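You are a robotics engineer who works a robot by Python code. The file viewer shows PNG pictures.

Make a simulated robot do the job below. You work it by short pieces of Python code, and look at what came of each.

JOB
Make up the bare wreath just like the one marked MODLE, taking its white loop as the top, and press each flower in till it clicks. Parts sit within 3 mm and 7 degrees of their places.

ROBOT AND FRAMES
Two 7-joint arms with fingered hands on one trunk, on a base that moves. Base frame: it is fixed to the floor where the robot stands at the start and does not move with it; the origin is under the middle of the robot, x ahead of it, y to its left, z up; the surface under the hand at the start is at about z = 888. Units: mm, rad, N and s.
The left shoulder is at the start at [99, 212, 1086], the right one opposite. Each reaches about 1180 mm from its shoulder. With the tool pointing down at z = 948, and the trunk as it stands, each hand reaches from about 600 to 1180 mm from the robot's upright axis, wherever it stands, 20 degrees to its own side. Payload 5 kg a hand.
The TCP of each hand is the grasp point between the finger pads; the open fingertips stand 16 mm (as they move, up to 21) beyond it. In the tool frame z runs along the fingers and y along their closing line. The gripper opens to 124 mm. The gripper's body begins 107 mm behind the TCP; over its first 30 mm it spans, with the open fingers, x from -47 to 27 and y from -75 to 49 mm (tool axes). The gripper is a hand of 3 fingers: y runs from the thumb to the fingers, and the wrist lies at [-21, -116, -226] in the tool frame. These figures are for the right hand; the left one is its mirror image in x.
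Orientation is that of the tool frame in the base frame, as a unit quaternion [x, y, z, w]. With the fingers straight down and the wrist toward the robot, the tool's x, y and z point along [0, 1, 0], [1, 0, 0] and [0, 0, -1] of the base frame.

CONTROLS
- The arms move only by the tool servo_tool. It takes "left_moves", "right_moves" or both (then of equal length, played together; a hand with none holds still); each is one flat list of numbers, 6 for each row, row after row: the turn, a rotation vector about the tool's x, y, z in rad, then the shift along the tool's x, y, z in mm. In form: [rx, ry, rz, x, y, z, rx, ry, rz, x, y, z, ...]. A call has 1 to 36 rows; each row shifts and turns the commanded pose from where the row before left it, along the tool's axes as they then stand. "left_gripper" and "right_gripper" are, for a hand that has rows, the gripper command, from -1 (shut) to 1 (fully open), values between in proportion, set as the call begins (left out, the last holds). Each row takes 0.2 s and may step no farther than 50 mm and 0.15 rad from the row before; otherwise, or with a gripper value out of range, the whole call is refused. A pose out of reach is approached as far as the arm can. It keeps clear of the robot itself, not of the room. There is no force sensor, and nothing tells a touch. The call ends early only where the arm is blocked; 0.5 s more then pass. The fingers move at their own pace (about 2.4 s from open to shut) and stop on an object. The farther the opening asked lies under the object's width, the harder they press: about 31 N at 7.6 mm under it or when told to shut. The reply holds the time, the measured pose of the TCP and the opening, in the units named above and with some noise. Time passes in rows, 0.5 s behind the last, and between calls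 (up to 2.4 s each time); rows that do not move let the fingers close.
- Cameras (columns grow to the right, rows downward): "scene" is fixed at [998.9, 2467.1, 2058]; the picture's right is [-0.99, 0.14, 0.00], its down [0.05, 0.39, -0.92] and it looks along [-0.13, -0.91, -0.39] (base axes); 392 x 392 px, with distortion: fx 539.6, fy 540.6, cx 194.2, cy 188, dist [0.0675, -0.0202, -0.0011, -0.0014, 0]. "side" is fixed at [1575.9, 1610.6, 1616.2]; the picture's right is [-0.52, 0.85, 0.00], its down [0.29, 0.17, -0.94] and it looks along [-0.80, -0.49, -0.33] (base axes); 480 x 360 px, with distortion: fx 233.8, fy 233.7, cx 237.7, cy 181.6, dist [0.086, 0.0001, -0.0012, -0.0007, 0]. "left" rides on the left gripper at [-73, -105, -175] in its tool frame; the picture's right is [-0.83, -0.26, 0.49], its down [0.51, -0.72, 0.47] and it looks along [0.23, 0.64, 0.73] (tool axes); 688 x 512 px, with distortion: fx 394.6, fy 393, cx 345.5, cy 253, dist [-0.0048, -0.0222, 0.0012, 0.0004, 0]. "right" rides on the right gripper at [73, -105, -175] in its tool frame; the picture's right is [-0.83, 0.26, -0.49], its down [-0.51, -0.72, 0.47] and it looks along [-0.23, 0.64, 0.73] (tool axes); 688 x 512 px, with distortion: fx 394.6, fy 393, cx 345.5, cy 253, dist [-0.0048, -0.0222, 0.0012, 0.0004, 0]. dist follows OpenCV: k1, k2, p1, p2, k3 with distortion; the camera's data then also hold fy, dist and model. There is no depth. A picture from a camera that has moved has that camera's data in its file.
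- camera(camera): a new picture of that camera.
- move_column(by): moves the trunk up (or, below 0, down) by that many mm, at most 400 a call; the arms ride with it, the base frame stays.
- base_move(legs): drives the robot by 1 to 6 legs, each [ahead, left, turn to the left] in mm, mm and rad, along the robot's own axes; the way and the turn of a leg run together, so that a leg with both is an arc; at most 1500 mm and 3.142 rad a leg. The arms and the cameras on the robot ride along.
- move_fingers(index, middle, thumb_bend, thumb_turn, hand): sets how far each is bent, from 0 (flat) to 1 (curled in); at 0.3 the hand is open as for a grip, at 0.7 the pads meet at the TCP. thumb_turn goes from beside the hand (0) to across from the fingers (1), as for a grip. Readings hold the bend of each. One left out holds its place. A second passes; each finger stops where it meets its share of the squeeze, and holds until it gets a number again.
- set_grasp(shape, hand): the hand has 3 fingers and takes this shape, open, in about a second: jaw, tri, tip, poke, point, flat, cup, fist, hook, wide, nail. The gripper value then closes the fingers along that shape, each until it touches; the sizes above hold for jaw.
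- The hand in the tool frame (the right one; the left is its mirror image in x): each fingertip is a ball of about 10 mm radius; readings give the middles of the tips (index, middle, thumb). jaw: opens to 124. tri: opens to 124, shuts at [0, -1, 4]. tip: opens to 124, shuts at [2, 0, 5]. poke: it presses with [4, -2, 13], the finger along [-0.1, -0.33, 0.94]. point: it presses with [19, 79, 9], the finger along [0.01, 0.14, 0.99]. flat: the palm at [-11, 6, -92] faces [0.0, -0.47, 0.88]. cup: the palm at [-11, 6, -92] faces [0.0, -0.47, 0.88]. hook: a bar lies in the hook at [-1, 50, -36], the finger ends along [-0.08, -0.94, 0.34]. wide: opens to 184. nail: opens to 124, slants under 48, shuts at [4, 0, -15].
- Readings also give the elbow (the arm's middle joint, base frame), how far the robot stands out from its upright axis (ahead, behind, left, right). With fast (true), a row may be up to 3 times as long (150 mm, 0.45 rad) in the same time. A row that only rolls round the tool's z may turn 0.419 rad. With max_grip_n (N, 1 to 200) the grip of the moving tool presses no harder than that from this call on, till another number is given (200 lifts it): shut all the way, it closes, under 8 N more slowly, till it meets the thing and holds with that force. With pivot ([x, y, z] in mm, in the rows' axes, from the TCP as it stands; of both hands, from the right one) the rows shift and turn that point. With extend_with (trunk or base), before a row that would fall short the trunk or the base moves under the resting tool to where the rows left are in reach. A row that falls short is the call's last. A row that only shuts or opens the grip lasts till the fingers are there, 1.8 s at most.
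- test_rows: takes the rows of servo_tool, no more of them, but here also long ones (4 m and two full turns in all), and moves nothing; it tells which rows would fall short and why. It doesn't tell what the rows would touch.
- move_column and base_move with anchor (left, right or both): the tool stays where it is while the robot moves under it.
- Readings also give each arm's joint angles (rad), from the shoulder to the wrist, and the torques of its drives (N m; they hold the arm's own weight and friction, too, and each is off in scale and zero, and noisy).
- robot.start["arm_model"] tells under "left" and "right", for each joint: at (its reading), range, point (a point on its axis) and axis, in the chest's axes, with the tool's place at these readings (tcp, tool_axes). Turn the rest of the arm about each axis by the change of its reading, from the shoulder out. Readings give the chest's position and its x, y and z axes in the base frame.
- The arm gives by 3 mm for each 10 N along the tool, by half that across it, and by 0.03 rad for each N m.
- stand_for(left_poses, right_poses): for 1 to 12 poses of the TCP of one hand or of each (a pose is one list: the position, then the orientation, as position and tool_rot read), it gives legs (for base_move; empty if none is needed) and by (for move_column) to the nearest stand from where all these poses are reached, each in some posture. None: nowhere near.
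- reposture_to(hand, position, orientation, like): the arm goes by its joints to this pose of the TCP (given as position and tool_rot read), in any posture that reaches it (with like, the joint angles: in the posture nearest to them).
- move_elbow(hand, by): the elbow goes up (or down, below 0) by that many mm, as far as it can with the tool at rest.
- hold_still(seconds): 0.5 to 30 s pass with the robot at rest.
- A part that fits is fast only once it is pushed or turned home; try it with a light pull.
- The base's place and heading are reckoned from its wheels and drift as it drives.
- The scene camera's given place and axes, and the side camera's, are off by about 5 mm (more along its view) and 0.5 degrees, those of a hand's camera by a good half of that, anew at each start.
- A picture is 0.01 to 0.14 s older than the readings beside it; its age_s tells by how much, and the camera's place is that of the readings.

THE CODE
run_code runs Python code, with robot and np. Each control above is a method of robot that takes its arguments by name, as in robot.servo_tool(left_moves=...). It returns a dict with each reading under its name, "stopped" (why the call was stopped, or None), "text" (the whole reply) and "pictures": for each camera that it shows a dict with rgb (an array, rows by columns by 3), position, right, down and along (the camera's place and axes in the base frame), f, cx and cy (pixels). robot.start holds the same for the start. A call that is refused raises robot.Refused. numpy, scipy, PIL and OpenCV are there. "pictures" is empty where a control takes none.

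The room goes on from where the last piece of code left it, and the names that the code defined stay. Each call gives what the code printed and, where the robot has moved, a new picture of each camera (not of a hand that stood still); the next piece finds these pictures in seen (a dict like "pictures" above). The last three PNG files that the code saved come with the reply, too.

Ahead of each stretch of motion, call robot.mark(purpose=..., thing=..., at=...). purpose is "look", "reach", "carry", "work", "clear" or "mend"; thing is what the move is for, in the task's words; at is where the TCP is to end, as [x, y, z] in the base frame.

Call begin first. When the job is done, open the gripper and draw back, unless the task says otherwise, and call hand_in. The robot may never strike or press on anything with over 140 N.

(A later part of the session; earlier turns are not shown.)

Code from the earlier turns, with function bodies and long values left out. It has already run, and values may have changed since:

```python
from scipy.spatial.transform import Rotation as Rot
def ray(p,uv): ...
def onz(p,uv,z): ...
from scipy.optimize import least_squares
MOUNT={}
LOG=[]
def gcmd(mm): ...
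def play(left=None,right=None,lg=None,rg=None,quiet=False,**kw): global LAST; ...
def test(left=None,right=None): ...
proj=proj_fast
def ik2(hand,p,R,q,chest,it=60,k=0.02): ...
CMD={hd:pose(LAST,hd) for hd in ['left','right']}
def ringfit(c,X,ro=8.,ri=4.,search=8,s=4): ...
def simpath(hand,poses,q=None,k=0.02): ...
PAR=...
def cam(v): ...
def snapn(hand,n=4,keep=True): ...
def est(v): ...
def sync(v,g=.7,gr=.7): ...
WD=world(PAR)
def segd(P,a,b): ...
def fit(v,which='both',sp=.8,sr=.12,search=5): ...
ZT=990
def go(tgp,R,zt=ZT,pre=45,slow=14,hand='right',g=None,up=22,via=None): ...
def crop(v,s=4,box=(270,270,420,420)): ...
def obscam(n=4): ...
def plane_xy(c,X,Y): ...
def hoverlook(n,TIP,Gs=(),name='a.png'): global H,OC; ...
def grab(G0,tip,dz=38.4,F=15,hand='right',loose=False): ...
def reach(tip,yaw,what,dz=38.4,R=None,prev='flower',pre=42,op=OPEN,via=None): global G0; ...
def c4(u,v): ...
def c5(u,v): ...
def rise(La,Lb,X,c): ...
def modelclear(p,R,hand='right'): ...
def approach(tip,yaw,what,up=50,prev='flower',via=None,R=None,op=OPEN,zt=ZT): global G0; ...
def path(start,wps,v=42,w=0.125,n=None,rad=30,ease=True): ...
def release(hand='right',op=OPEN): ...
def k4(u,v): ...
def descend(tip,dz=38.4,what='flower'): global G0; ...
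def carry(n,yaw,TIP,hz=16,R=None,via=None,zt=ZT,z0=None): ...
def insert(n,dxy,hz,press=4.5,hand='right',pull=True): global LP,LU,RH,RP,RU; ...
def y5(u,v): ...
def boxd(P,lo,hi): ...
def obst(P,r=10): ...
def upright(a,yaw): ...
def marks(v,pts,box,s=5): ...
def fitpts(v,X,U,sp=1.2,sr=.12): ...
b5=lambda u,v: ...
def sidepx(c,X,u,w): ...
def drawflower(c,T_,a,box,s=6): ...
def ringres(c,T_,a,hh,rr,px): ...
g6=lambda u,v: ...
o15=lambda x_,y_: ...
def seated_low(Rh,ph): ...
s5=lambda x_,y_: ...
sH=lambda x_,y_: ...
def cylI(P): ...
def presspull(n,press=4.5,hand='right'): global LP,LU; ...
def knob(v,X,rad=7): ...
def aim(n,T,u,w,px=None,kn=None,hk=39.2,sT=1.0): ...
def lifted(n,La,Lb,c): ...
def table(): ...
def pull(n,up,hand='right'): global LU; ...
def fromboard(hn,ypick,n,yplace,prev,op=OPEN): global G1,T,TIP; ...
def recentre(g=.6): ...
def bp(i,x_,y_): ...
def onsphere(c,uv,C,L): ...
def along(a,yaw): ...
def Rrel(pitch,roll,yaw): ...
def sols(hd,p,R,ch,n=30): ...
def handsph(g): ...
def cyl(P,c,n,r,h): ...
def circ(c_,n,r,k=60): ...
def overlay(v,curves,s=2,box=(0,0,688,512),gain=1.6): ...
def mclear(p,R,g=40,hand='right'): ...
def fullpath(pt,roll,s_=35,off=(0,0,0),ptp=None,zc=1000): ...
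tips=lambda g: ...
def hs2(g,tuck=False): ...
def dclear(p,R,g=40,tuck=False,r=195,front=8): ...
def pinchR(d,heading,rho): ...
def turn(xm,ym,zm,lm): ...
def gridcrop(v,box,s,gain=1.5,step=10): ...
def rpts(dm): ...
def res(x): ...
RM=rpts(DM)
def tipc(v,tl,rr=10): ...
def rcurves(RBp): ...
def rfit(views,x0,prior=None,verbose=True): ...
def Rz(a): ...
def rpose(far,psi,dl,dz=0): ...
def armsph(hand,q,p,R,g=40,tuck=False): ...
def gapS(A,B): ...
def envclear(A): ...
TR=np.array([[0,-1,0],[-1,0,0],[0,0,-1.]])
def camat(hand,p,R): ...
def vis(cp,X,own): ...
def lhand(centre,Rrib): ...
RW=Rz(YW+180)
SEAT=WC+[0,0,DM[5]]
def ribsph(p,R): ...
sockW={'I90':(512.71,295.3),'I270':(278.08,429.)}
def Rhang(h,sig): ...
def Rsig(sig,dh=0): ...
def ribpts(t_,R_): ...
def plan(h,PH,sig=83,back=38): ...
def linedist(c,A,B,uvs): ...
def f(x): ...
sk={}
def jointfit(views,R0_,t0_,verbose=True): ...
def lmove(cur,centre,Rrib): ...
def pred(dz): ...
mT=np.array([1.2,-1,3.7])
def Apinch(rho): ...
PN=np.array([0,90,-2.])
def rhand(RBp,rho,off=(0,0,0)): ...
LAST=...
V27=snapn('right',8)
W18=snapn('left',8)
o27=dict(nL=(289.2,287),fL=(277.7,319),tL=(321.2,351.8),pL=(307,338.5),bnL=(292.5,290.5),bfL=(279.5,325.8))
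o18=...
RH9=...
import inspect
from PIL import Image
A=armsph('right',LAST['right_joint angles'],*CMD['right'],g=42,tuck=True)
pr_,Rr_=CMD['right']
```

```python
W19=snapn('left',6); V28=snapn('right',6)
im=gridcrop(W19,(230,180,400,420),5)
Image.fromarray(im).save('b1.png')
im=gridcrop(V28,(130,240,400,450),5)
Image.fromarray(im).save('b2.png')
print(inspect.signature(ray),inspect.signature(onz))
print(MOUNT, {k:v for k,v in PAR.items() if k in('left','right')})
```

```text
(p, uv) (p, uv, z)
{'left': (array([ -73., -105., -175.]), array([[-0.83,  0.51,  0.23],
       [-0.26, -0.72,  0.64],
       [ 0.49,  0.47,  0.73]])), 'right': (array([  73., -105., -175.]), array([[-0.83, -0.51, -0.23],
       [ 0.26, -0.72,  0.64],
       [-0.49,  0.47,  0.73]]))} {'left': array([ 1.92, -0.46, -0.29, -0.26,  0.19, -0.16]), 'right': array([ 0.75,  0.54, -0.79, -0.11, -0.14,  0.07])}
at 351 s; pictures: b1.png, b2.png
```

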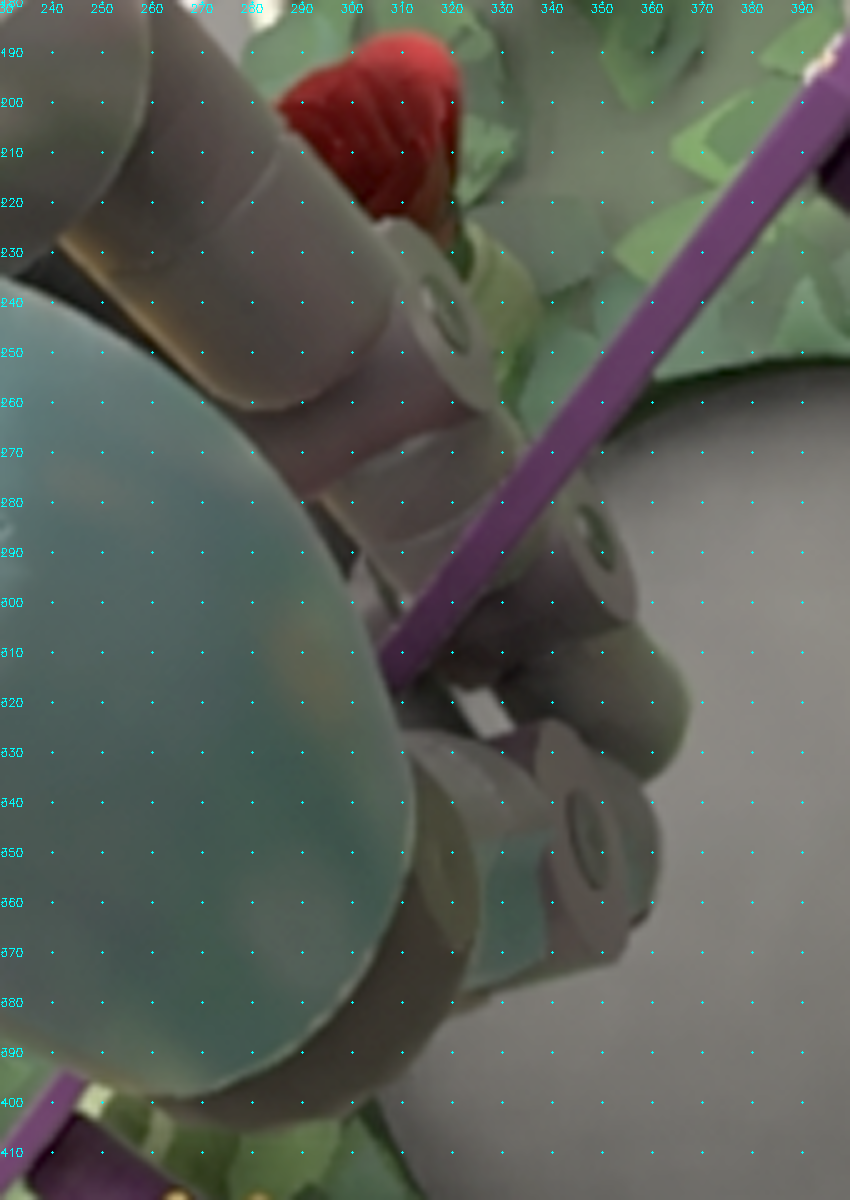

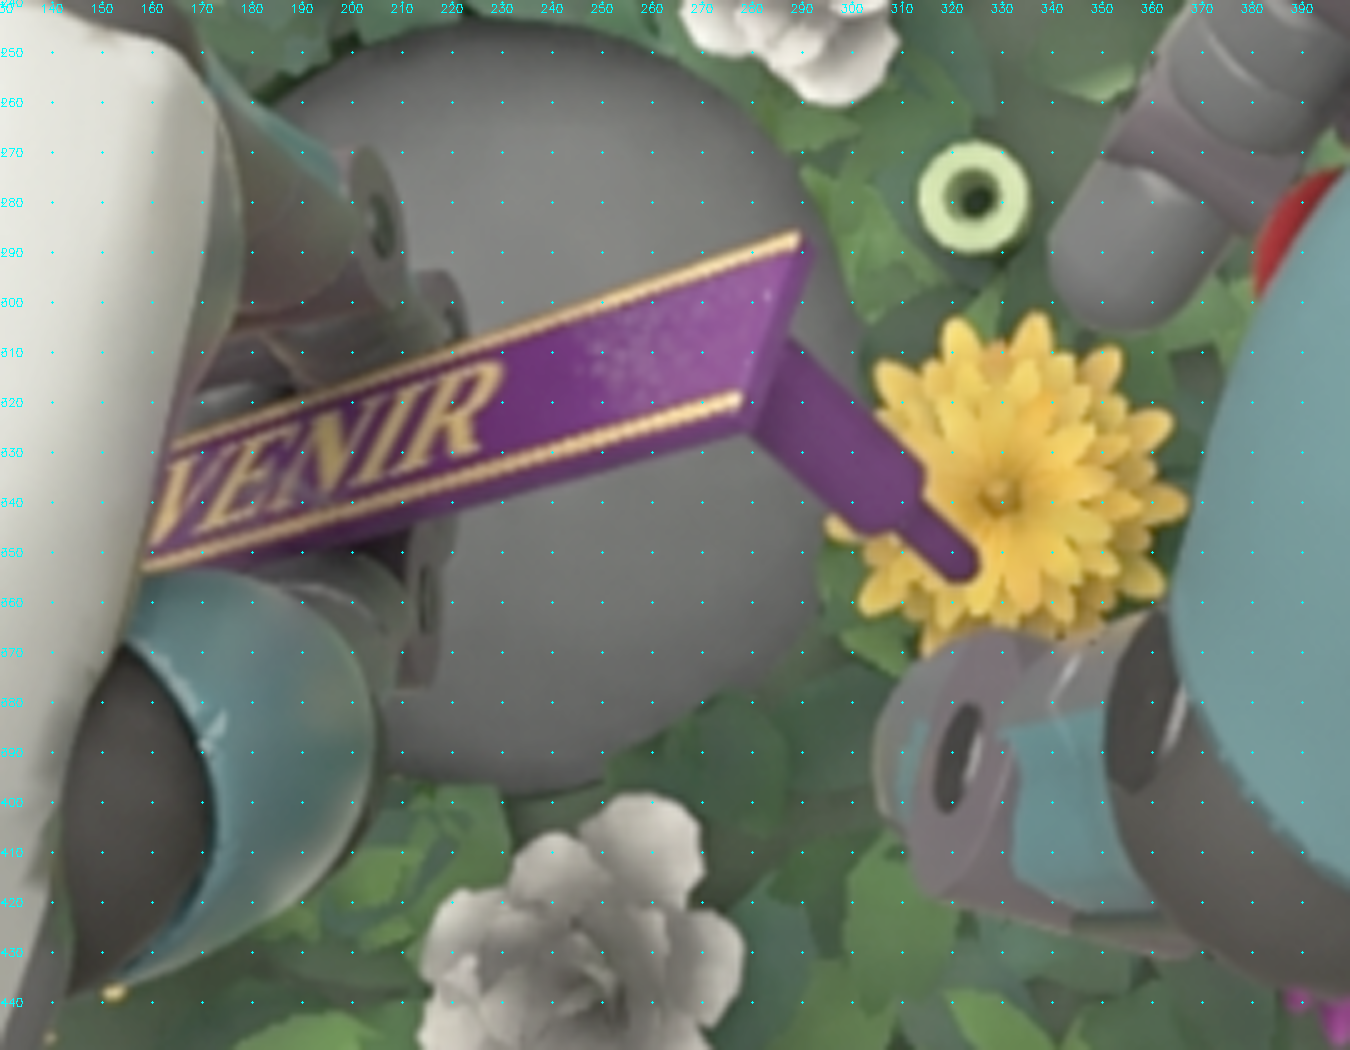

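```python
cW=cam(W18); cR=cam(V27)
def tri2(c1,u1,c2,u2):
    f=lambda X: np.r_[proj(c1,X)-u1,proj(c2,X)-u2]
    s=least_squares(f,np.array([715,470,950.]))
    return s.x,s.fun
pl_,Rl_=est(W18)
for nm,u1,u2 in [('PIP',(319,241),(205.5,285.5)),('DIP',(348,287),(220.5,305)),('thIP',(347,347.5),(214.5,359))]:
    X,res_=tri2(cW,np.array(u1,float),cR,np.array(u2,float))
    print(nm,X,(X-pl_)@Rl_,res_)
# ribbon edges in left tool frame at finger planes
t9,R9_=RH9
for xt in (-18,-9.3,0.5,15.5,24):
    out=[]
    for ex in (-12.3,12.3):
        a=(t9+R9_@np.array([ex,0,-1.5])-pl_)@Rl_; d=R9_[:,1]@Rl_
        out.append(a+d*(xt-a[0])/d[0])
    print(xt,out)
for nm,(u,v_) in {'I90':(324.3,279)}.items(): print(proj(cR,WD[nm]), proj(cam(V28),WD[nm]))
```

```text
Traceback (most recent call last):
  File "code164", line 9, in <module>
    X,res_=tri2(cW,np.array(u1,float),cR,np.array(u2,float))
           ~~~~^^^^^^^^^^^^^^^^^^^^^^^^^^^^^^^^^^^^^^^^^^^^^
  File "code164", line 5, in tri2
    s=least_squares(f,np.array([715,470,950.]))
ValueError: `f0` passed has more than 1 dimension.
at 351 s; pictures: none, as the robot has not moved
```

```python
def pj(c,X): 
    a=np.asarray(proj(c,np.asarray(X,float)))
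    return a.reshape(2) if a.size==2 else a
def tri2(c1,u1,c2,u2):
    f=lambda X: np.r_[pj(c1,X)-u1,pj(c2,X)-u2]
    s=least_squares(f,np.array([715,470,950.]))
    return s.x,s.fun
pl_,Rl_=est(W18)
for nm,u1,u2 in [('PIP',(319,241),(205.5,285.5)),('DIP',(348,287),(220.5,305)),('thIP',(347,347.5),(214.5,359))]:
    X,res_=tri2(cW,np.array(u1,float),cR,np.array(u2,float))
    print(nm,X,(X-pl_)@Rl_,res_)
t9,R9_=RH9
for xt in (-18,-9.3,0.5,15.5,24):
    out=[]
    for ex in (-12.3,12.3):
        a=(t9+R9_@np.array([ex,0,-1.5])-pl_)@Rl_; d=R9_[:,1]@Rl_
        out.append(a+d*(xt-a[0])/d[0])
    print(xt,out)
print(pj(cR,WD['I90']), pj(cam(V28),WD['I90']), ringfit(cam(V28),WD['I90'],ro=9.1,ri=4.3,search=10))
print(cR['position'],cam(V28)['position'],cW['position'],cam(W19)['position'])
```

```text
PIP [733.02 454.12 973.51] [-22.74  23.16 -43.67] [-0.62  0.25  0.8  -0.2 ]
DIP [723.05 459.6  942.1 ] [-18.66  13.97 -11.8 ] [ 0.35 -0.14 -0.47  0.11]
thIP [688.04 468.93 952.27] [-11.42 -21.91 -20.55] [-0.21  0.09  0.3  -0.09]
-18 [array([-18.  ,   6.74, -31.82]), array([-18.  , -12.21, -50.56])]
-9.3 [array([ -9.3 ,   7.15, -26.7 ]), array([ -9.3 , -11.81, -45.44])]
0.5 [array([  0.5 ,   7.6 , -20.93]), array([  0.5 , -11.35, -39.67])]
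15.5 [array([ 15.5,   8.3, -12.1]), array([ 15.5 , -10.66, -30.84])]
24 [array([24.  ,  8.69, -7.1 ]), array([ 24.  , -10.26, -25.83])]
[324.   278.89] [324.66 280.79] (array([324.12, 278.81]), 0.9721927642822266)
[ 679.44  366.08 1218.74] [ 680.3   366.58 1218.41] [ 605.84  407.11 1107.55] [ 605.46  407.04 1107.66]
at 351 s; pictures: none, as the robot has not moved
```

```python
CMD['right']=tuple(np.array(a) for a in est(V27))
PP=np.array([0,92.,-17.]); mP_=np.array([1.0,-0.8,4.6])
def Rpin(rho):
    r=np.radians(rho)
    y=np.array([-1.,0,0]); z=np.array([0,-np.sin(r),-np.cos(r)]); x=np.cross(y,z)
    return np.c_[x,y,z]
def rpost(RBp,rho,PP_=None):
    t,Rb=RBp; Rh=Rb@Rpin(rho); P=t+Rb@(PP if PP_ is None else PP_)
    return P-Rh@mP_,Rh
def ribRot(roll,pitch,yaw=0):
    # roll: face normal toward +x ; pitch: R end up
    return Rz(yaw)@RW@Rot.from_euler('x',pitch,degrees=True).as_matrix()@Rot.from_euler('y',-roll,degrees=True).as_matrix()
def angs(Rb):
    e=Rot.from_matrix(RW.T@Rb).as_euler('ZXY',degrees=True)
    return dict(yaw=round(e[0],1),pitch=round(e[1],1),roll=round(-e[2],1))
def desc(RBp):
    t,Rb=RBp
    print('centre-SEAT',t-SEAT,angs(Rb),' Stip-I270',t+Rb@RM['tR']-WD['I270'],' Rtip-I90',t+Rb@RM['tL']-WD['I90'])
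desc(RH9)
a=angs(RH9[1]); print(np.abs(ribRot(a['roll'],a['pitch'],a['yaw'])-RH9[1]).max())
tg1=rpost(RH9,63)
print(tg1, np.degrees(Rot.from_matrix(CMD['right'][1].T@tg1[1]).magnitude()))
def ribfromT(T,roll,pitch,yaw):
    Rb=ribRot(roll,pitch,yaw); return (WD['I270']+np.array(T)-Rb@RM['tR'],Rb)
RB2=ribfromT((-12,-18,-11.6),0,20,0); desc(RB2)
tg2=rpost(RB2,66)
RB3=(SEAT+np.array([0,0,28.]),RW); tg3=rpost(RB3,56)
RB4=(SEAT+np.array([0,0,12.]),RW); tg4=rpost(RB4,56)
ps=path(CMD['right'],[tg1,tg2,tg3,tg4],v=20)
print(test(right=ps))
ALc=armsph('left',LAST['left_joint angles'],*CMD['left'],g=20)
q=LAST['right_joint angles']
for nm,tg_ in [('1',tg1),('2',tg2),('3',tg3),('4',tg4)]:
    A=armsph('right',q,*tg_,g=11,tuck=True)[:104]
    print(nm,tg_[0],gapS(A,ALc))
```

```text
centre-SEAT [-11.26  12.82  31.35] {'yaw': np.float64(-6.1), 'pitch': np.float64(29.2), 'roll': np.float64(42.1)}  Stip-I270 [-35.75 -13.42 -11.64]  Rtip-I90 [-53.32  10.58  78.12]
0.0006321689177774814
(array([693.14, 402.9 , 992.12]), array([[ 0.66,  0.71, -0.25],
       [ 0.66, -0.39,  0.64],
       [ 0.36, -0.58, -0.73]])) 6.642300292092729
centre-SEAT [-12.35   3.79  31.84] {'yaw': np.float64(-0.0), 'pitch': np.float64(20.0), 'roll': np.float64(-0.0)}  Stip-I270 [-12.  -18.  -11.6]  Rtip-I90 [-12.18  -6.93  51.33]
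every row is in reach
right fingertips at the last pose, as now bent (base frame): [[757.0, 388.0, 918.0], [724.0, 329.0, 940.0], [696.0, 386.0, 917.0]]
1 [693.14 402.9  992.12] 38.79472900566302
2 [712.56 386.61 974.18] 41.580371441555044
3 [724.92 382.72 937.12] 53.12177643985352
4 [724.92 382.72 921.12] 56.370464133109834
at 351 s; pictures: scene, side
```

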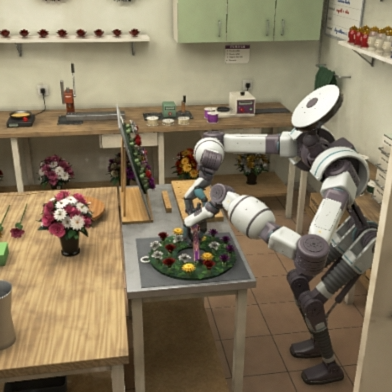

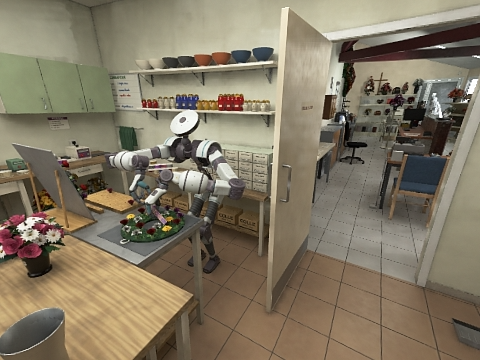

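```python
robot.mark(purpose='mend',thing='SOUVENIR ribbon',at=[float(x) for x in tg1[0]])
ps=path(CMD['right'],[tg1],v=9,w=0.04)
print(len(ps))
r=play(right=ps,rg=gcmd(32))
V29=snapn('right',5); W20=snapn('left',5)
print(r['right_fingertips'],r['right_finger_gap'])
def sockobs(v,names=('I90','I270')):
    out={}
    for n_ in names:
        try:
            uv,sc_=ringfit(cam(v),WD[n_],ro=9.1,ri=4.3,search=10); out[n_]=(uv,round(float(sc_),2),pj(cam(v),WD[n_]))
        except Exception as e: out[n_]=str(e)
    return out
print(sockobs(V29),sockobs(W20))
pe,Re=est(V29); print('est-CMD',pe-CMD['right'][0])
tipsW=[pe+Re@np.array(t) for t in r['right_fingertips']]
print('tips in ribbon',[(t-RH9[0])@RH9[1] for t in tipsW])
Image.fromarray(overlay(V29,rcurves(RH9),s=3,box=(150,180,500,480))).save('b1.png')
Image.fromarray(overlay(W20,rcurves(RH9),s=3,box=(200,100,600,460))).save('b2.png')
```

```text
6
right pos [694.8 403.5 992.1] err [ 1.66  0.6  -0.02] roterr [ 0.07 -0.35  0.12] gap 29.5 q [1.98, 0.42, -1.37, 1.81, -1.82, 1.42, -1.0]
t 353.0 stopped None
[[1.3, 25.3, 4.9], [-12.3, -3.9, -57.1], [-0.4, -27.2, 3.7]] 29.5
{'I90': (array([357.41, 276.34]), 0.3, array([370.36, 280.39])), 'I270': (None, 0.0, array([155.92, 337.91]))} {'I90': (array([489.06, 249.18]), 0.81, array([489.08, 250.26])), 'I270': (array([250.51, 389.69]), 0.35, array([253.92, 402.08]))}
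est-CMD [ 2.03  0.48 -0.36]
tips in ribbon [array([-27.57,  90.85, -15.34]), array([  1.75, 152.28,   0.38]), array([ 24.92,  92.68, -16.69])]
at 353 s; pictures: scene, right, side, b1.png, b2.png
```

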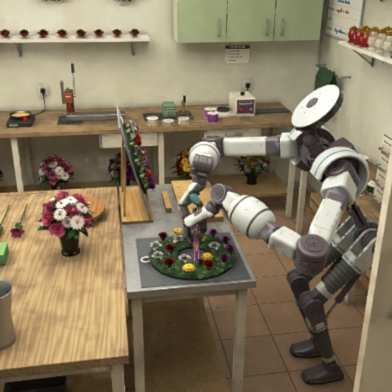

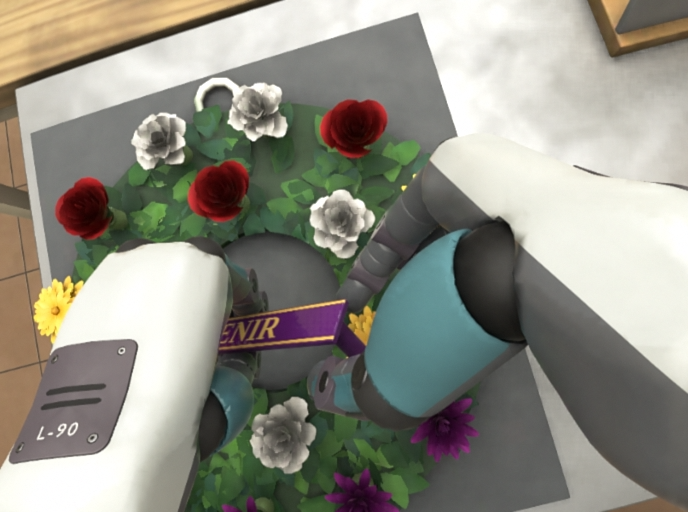

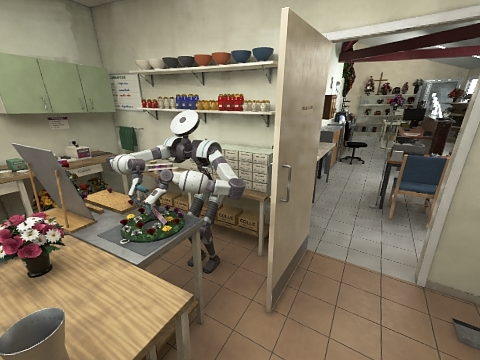

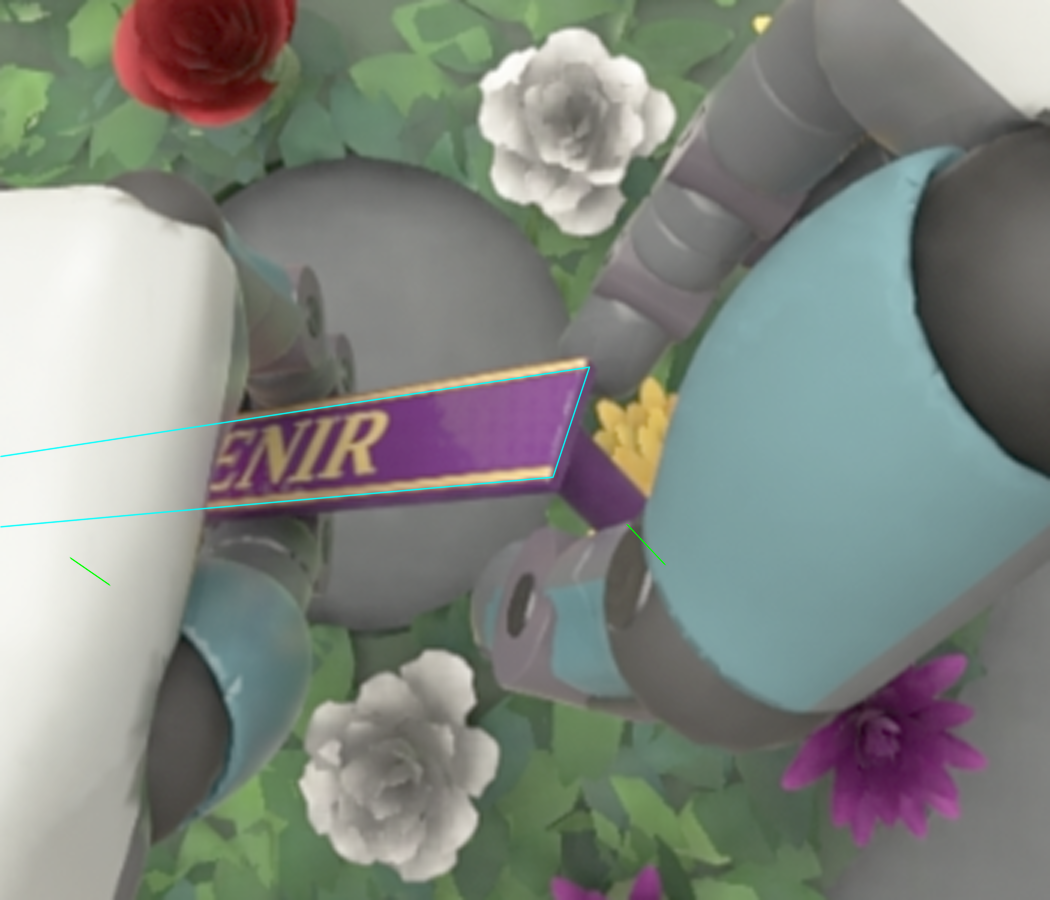

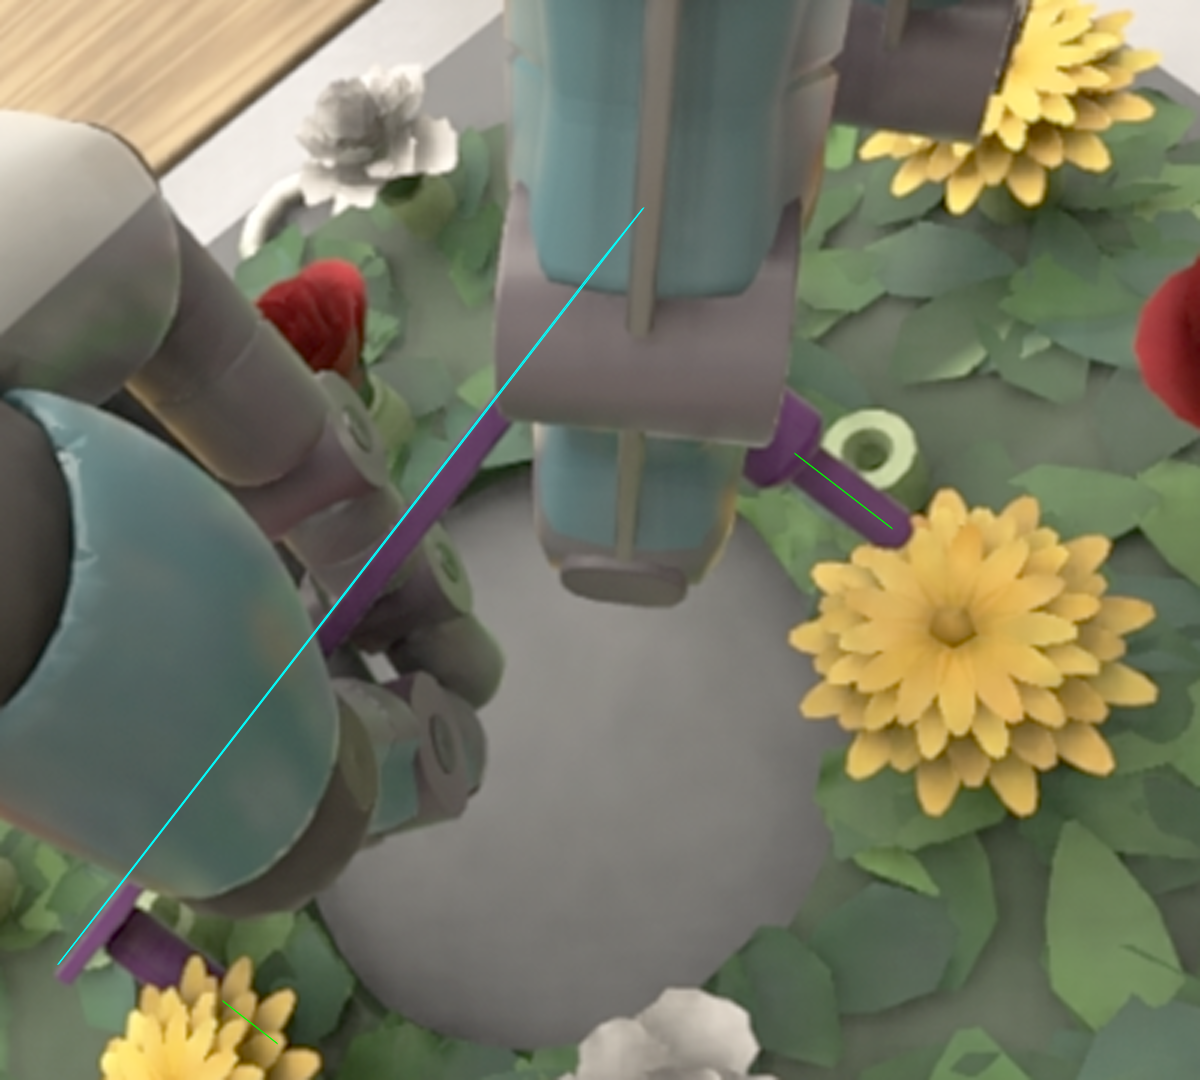

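```python
robot.mark(purpose='mend',thing='SOUVENIR ribbon',at=[float(x) for x in tg1[0]])
r=play(right=[CMD['right']]*1,rg=-1,max_grip_n=10)
print(r['right_fingertips'],r['right_finger_gap'],r['right_bend'])
V30=snapn('right',5); W21=snapn('left',5)
Image.fromarray(overlay(V30,rcurves(RH9),s=3,box=(150,180,500,480))).save('b1.png')
Image.fromarray(overlay(W21,rcurves(RH9),s=3,box=(200,100,600,460))).save('b2.png')
```

```text
right pos [694.8 403.7 991.9] err [ 1.66  0.8  -0.22] roterr [-0.06 -0.39  0.07] gap 7.8 q [1.98, 0.42, -1.37, 1.81, -1.82, 1.42, -1.0]
t 354.5 stopped None
[[3.3, 12.6, 4.5], [-13.1, -4.0, -63.0], [-0.5, -13.4, 3.2]] 7.8 [0.67, 0.96, 0.68, 1.0]
at 354 s; pictures: scene, right, side, b1.png, b2.png
```

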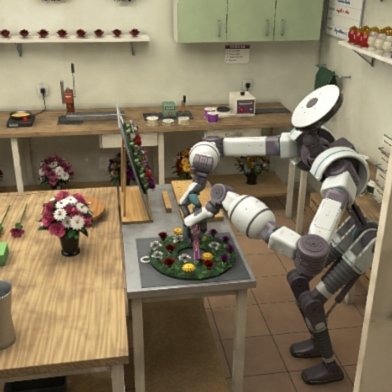

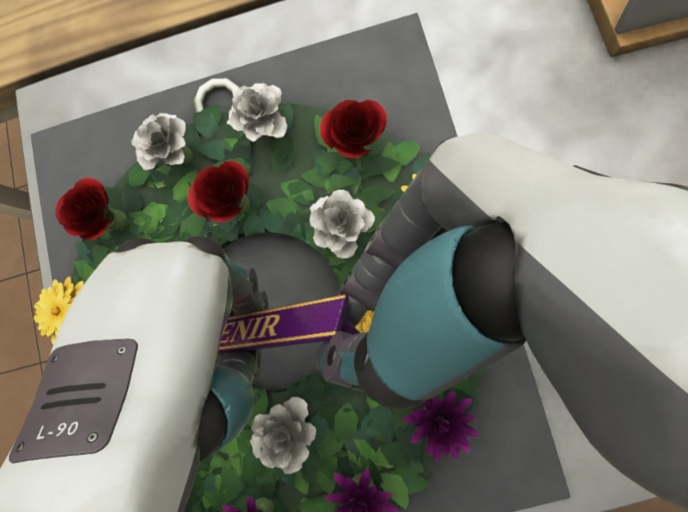

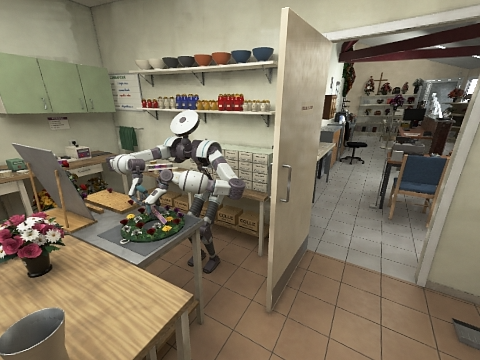

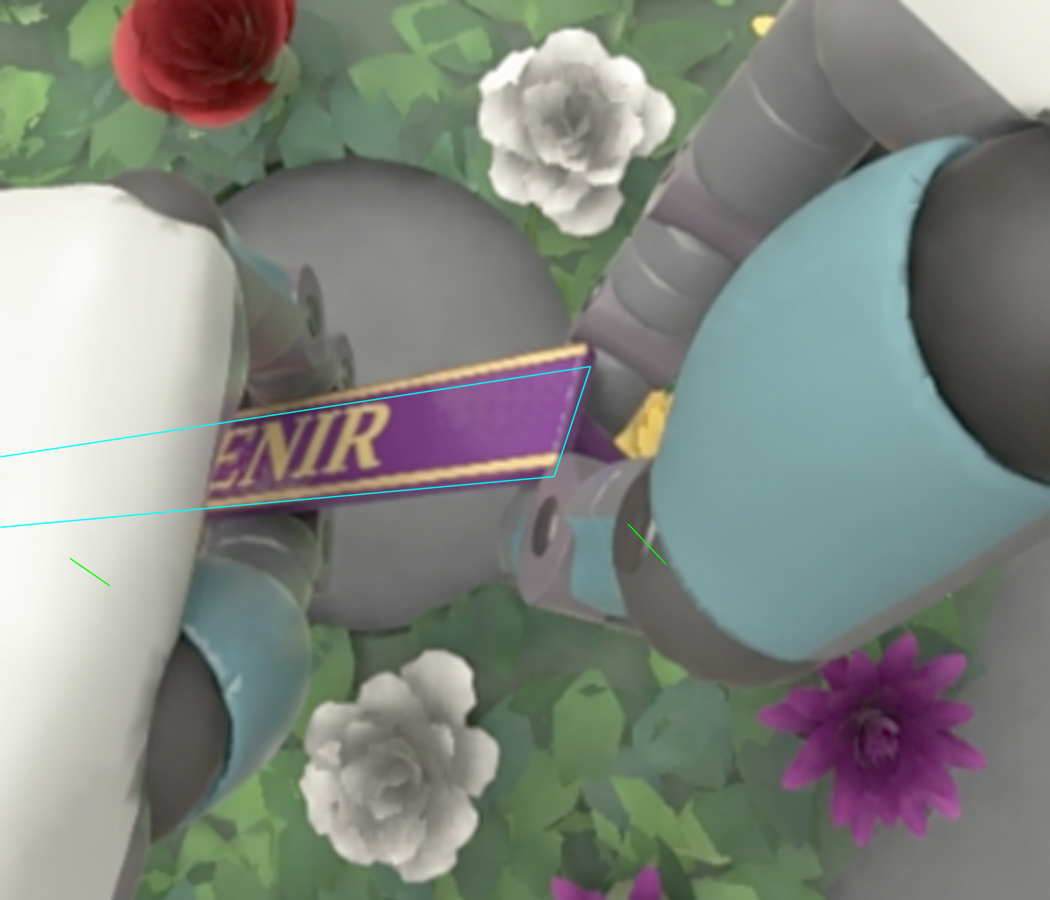

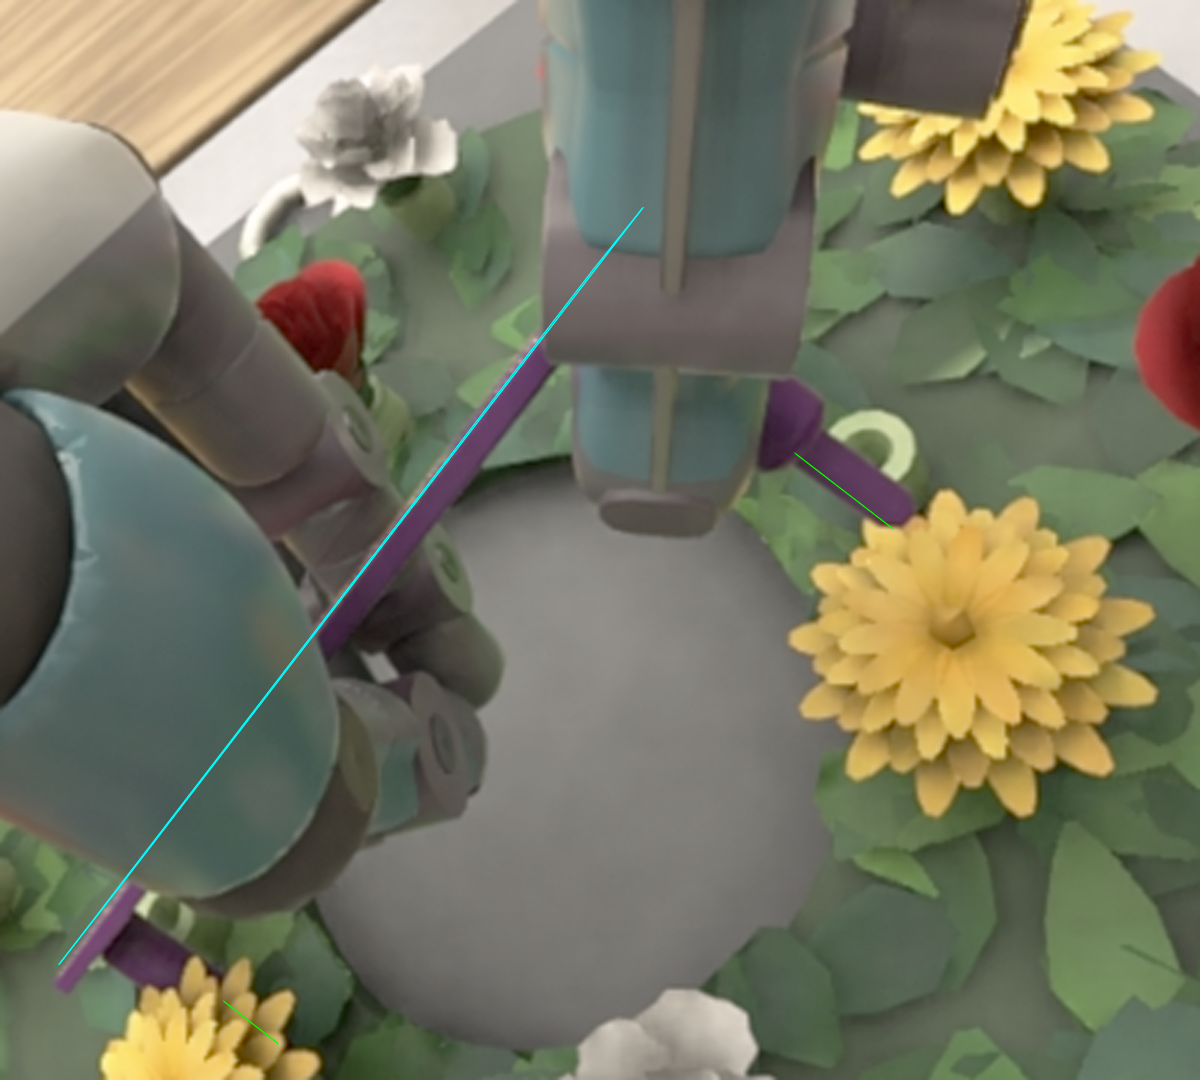

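```python
def cadj(c,d):
    c2=dict(c); Rc=Rot.from_rotvec(np.radians(d[3:6])).as_matrix()
    for k_ in ('right','down','along'): c2[k_]=Rc@np.array(c[k_])
    c2['position']=np.array(c['position'])+d[:3]
    return c2
LINES={'gn':((-11.35,-100,0),(-11.35,100,0)),'gf':((11.35,-100,0),(11.35,100,0)),
       'bf':((12.5,-100,-3.6),(12.5,100,-3.6)),'bn':((-12.5,-100,-3.6),(-12.5,100,-3.6)),
       'axL':((0,92,0),(0,92,-47.5)),'axR':((0,-92,0),(0,-92,-47.5))}
def fit2(views,RB0,extra=None,sp=0.7,sr=0.25,px=0.7,verbose=True):
    # views: (cam, picks{name:uv}, lines[(name,uv)], world[(X,uv)])
    def unpack(x):
        Rb=Rot.from_rotvec(np.radians(x[3:6])).as_matrix()@RB0[1]
        return (RB0[0]+x[:3],Rb),[cadj(v[0],x[6+6*i:12+6*i]) for i,v in enumerate(views)]
    def f(x,lab=None):
        (t,Rb),cs=unpack(x); o=[]
        for i,(v,c) in enumerate(zip(views,cs)):
            for k_,uv in v[1].items():
                e=(pj(c,t+Rb@RM[k_])-uv)/px; o+=list(e)
                if lab is not None: lab.append((i,k_,np.round(e*px,1)))
            for k_,uv in v[2]:
                A_,B_=[t+Rb@np.array(p_,float) for p_ in LINES[k_]]
                Q=np.asarray(proj(c,A_+np.linspace(0,1,21)[:,None]*(B_-A_)))
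                j=np.clip(np.argmin(np.linalg.norm(Q-uv,axis=1)),1,19); d=Q[j+1]-Q[j-1]; d/=np.linalg.norm(d)
                e=(d[0]*(uv[1]-Q[j][1])-d[1]*(uv[0]-Q[j][0]))/px; o.append(e)
                if lab is not None: lab.append((i,k_,np.round(e*px,1)))
            for X,uv in v[3]:
                e=(pj(c,X)-uv)/0.4; o+=list(e)
                if lab is not None: lab.append((i,'w',np.round(e*0.4,1)))
            o+=list(x[6+6*i:9+6*i]/sp)+list(x[9+6*i:12+6*i]/sr)
        o+=list(x[:3]/50)+list(x[3:6]/30)
        if extra: o+=list(extra(t,Rb,cs))
        return np.array(o)
    s=least_squares(f,np.zeros(6+6*len(views)))
    RBn,cs=unpack(s.x); lab=[]; f(s.x,lab)
    C=np.linalg.inv(s.jac.T@s.jac)
    if verbose:
        print(lab); desc(RBn); print('cam corr',s.x[6:].reshape(-1,6))
        for nm in('tR','tL'):
            a=RBn[1]@RM[nm]; J=np.c_[np.eye(3),-np.array([[0,-a[2],a[1]],[a[2],0,-a[0]],[-a[1],a[0],0]])*np.pi/180]
            print(nm,'sd',np.sqrt(np.diag(J@C[:6,:6]@J.T)))
    return RBn,cs
def toolof(v,c):
    # tool pose implied by corrected camera c
    p0,R0_=est(v); c0=cam(v)
    M0=np.c_[c0['right'],c0['down'],c0['along']]; M1=np.c_[c['right'],c['down'],c['along']]
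    D=M1@np.linalg.inv(M0)
    return c['position']+D@(p0-c0['position']),D@R0_
def gold(v,u,v0,v1):
    # centre of a golden stripe in column u
    im=v['rgb'].astype(float); col=im[v0:v1,u-1:u+2].mean(1); g=col[:,1]-0.5*col[:,2]
    j=np.argmax(g); w_=np.clip(g[max(j-2,0):j+3]-np.min(g[max(j-3,0):j+4]),0,None)
    return np.array([u,v0+(np.arange(max(j-2,0),max(j-2,0)+len(w_))*w_).sum()/w_.sum()])
ln30=[('gn',gold(V30,u,a_,b_)) for u,a_,b_ in [(300,298,311),(335,291,304),(275,303,313)]]+[('gf',gold(V30,u,a_,b_)) for u,a_,b_ in [(290,333,344),(325,328,339),(240,342,350)]]
print(ln30)
RH10,cs=fit2([(cam(V30),{'nL':(345.0,295.5),'fL':(334.7,332.0)},ln30,[]),
   (cam(W21),{'tL':(498.7,269.7),'pL':(465.3,244.7),'bfR':(221.7,430.0)},[('bf',(367,242.5))],[(WD['I90'],(489.06,249.18))])],RH9)
pe,Re=toolof(V30,cs[0]); print('tool-CMD',pe-CMD['right'][0])
tips=[pe+Re@np.array(t) for t in LAST['right_fingertips']]
print('tips in ribbon',[(t-RH10[0])@RH10[1] for t in tips]); print('tool axes in ribbon',RH10[1].T@Re)
```

```text
[('gn', array([300.  , 304.08])), ('gn', array([335. , 297.6])), ('gn', array([275.  , 308.85])), ('gf', array([290.  , 338.27])), ('gf', array([325.  , 333.82])), ('gf', array([240.  , 344.97]))]
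[(0, 'nL', array([0.3, 0.2])), (0, 'fL', array([-0.2,  0.2])), (0, 'gn', np.float64(-0.3)), (0, 'gn', np.float64(-0.0)), (0, 'gn', np.float64(-0.3)), (0, 'gf', np.float64(0.1)), (0, 'gf', np.float64(0.4)), (0, 'gf', np.float64(0.2)), (1, 'tL', array([-0.4, -0.4])), (1, 'pL', array([0.2, 0.2])), (1, 'bfR', array([-0.,  0.])), (1, 'bf', np.float64(-0.1)), (1, 'w', array([0.1, 0.1]))]
centre-SEAT [-12.27  12.5   32.09] {'yaw': np.float64(-4.5), 'pitch': np.float64(28.6), 'roll': np.float64(42.1)}  Stip-I270 [-38.57 -13.76 -10.27]  Rtip-I90 [-51.65   9.01  77.89]
cam corr [[-0.55 -0.15 -0.09 -0.09  0.29  0.  ]
 [ 0.07  0.05 -0.16  0.02  0.1   0.01]]
tR sd [0.94 0.52 0.95]
tL sd [0.61 0.31 0.97]
tool-CMD [ 0.32  0.23 -0.61]
tips in ribbon [array([-12.45,  90.02, -15.67]), array([  5.74, 157.27,   0.03]), array([ 13.64,  92.2 , -18.21])]
tool axes in ribbon [[-0.02 -1.   -0.02]
 [-0.45  0.03 -0.89]
 [ 0.89 -0.01 -0.45]]
at 354 s; pictures: none, as the robot has not moved
```

```python
mPin=np.mean([LAST['right_fingertips'][0],LAST['right_fingertips'][2]],axis=0)
pC,RC_=CMD['right']
PPc=(pe+Re@mPin-RH10[0])@RH10[1]; Rrel_=RH10[1].T@RC_; offC=pC-pe
print(PPc,mPin,offC)
def rhold(RBp,dr=0):
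    t,Rb=RBp; Rh=Rb@Rot.from_euler('x',-dr,degrees=True).as_matrix()@Rrel_
    return t+Rb@PPc-Rh@mPin+offC,Rh
a0=angs(RH10[1]); T0=RH10[0]+RH10[1]@RM['tR']-WD['I270']
print('rho sign',np.degrees(np.arccos(-(RH10[1].T@rhold(RH10,3)[1])[2,2])),np.degrees(np.arccos(-(RH10[1].T@rhold(RH10,0)[1])[2,2])))
N=16; ps=[]; 
for i in range(1,N+1):
    u=i/N; u=u*u*(3-2*u)
    RBi=ribfromT(T0+(np.array([-12,-18,-11.])-T0)*u,a0['roll']*(1-u),a0['pitch']+(20-a0['pitch'])*u,a0['yaw']*(1-u))
    ps.append(rhold(RBi,0))
    if i%4==0:
        d=RBi[1][:,1]; c_=RBi[0]+d*(479.4-RBi[0][1])/d[1]
        print(i,ps[-1][0],'plate at left hand',(c_-CMD['left'][0])@CMD['left'][1], gapS(armsph('right',LAST['right_joint angles'],*ps[-1],g=11,tuck=True)[:104],ALc))
print(np.linalg.norm(ps[0][0]-pC))
print(test(right=ps))
```

```text
[  0.6   91.11 -16.94] [ 1.4  -0.4   3.85] [-0.32 -0.23  0.61]
rho sign 66.52331261555071 63.523798239515585
4 [696.36 400.94 990.25] plate at left hand [  0.93  -0.73 -32.04] 42.49269962412834
8 [702.67 396.09 985.19] plate at left hand [  0.96  -0.04 -31.89] 44.67379806491695
12 [708.5  390.38 978.29] plate at left hand [  0.85  -0.36 -28.65] 31.4096925932962
16 [711.13 387.55 974.49] plate at left hand [  0.76  -0.66 -26.18] 32.68197464607999
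0.3997791651283806
every row is in reach
right fingertips at the last pose, as now bent (base frame): [[726.0, 394.0, 972.0], [708.0, 336.0, 1010.0], [699.0, 391.0, 970.0]]
at 354 s; pictures: scene, side
```

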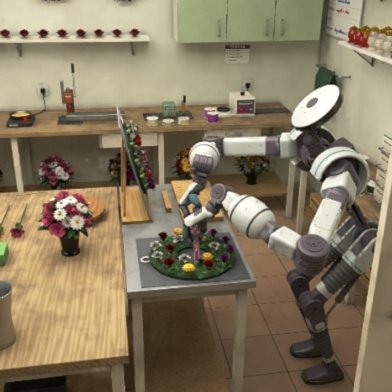

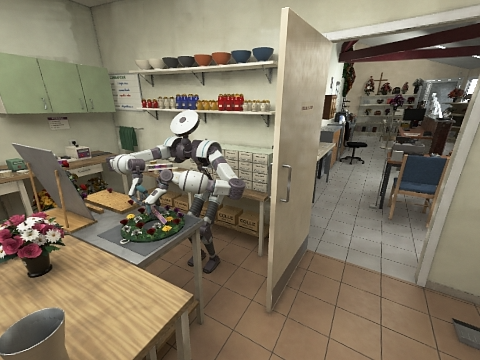

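```python
robot.mark(purpose='mend',thing='SOUVENIR ribbon',at=[float(x) for x in ps[-1][0]])
RBp2=ribfromT((-12,-18,-11.),0,20,0)
r=play(left=[CMD['left']]*len(ps),right=ps,lg=gcmd(24))
print(r['right_fingertips'],r['right_finger_gap'],r['left_fingertips'],r['left_finger_gap'])
V31=snapn('right',5); W22=snapn('left',5)
Image.fromarray(overlay(V31,rcurves(RBp2),s=3,box=(100,150,450,480))).save('b1.png')
Image.fromarray(overlay(W22,rcurves(RBp2),s=3,box=(170,100,600,460))).save('b2.png')
```

```text
left pos [709.4 479.6 931.4] err [-0.47  0.26 -0.48] roterr [-0.43 -0.29  0.18] gap 23.2 q [1.56, 0.99, -0.97, 2.09, 0.88, -1.46, 0.89]
right pos [712.  388.5 972.9] err [ 0.87  0.95 -1.59] roterr [-0.38 -0.07 -0.2 ] gap 5.1 q [1.86, 0.61, -1.44, 2.02, -2.43, 0.94, -1.27]
t 358.0 stopped None
[[3.7, 13.5, 6.1], [-13.2, -3.3, -67.9], [-0.5, -13.4, 3.2]] 5.1 [[-9.1, 21.5, 5.1], [16.0, 22.2, 5.1], [0.1, -23.1, 4.0]] 23.2
at 358 s; pictures: scene, right, left, side, b1.png, b2.png
```

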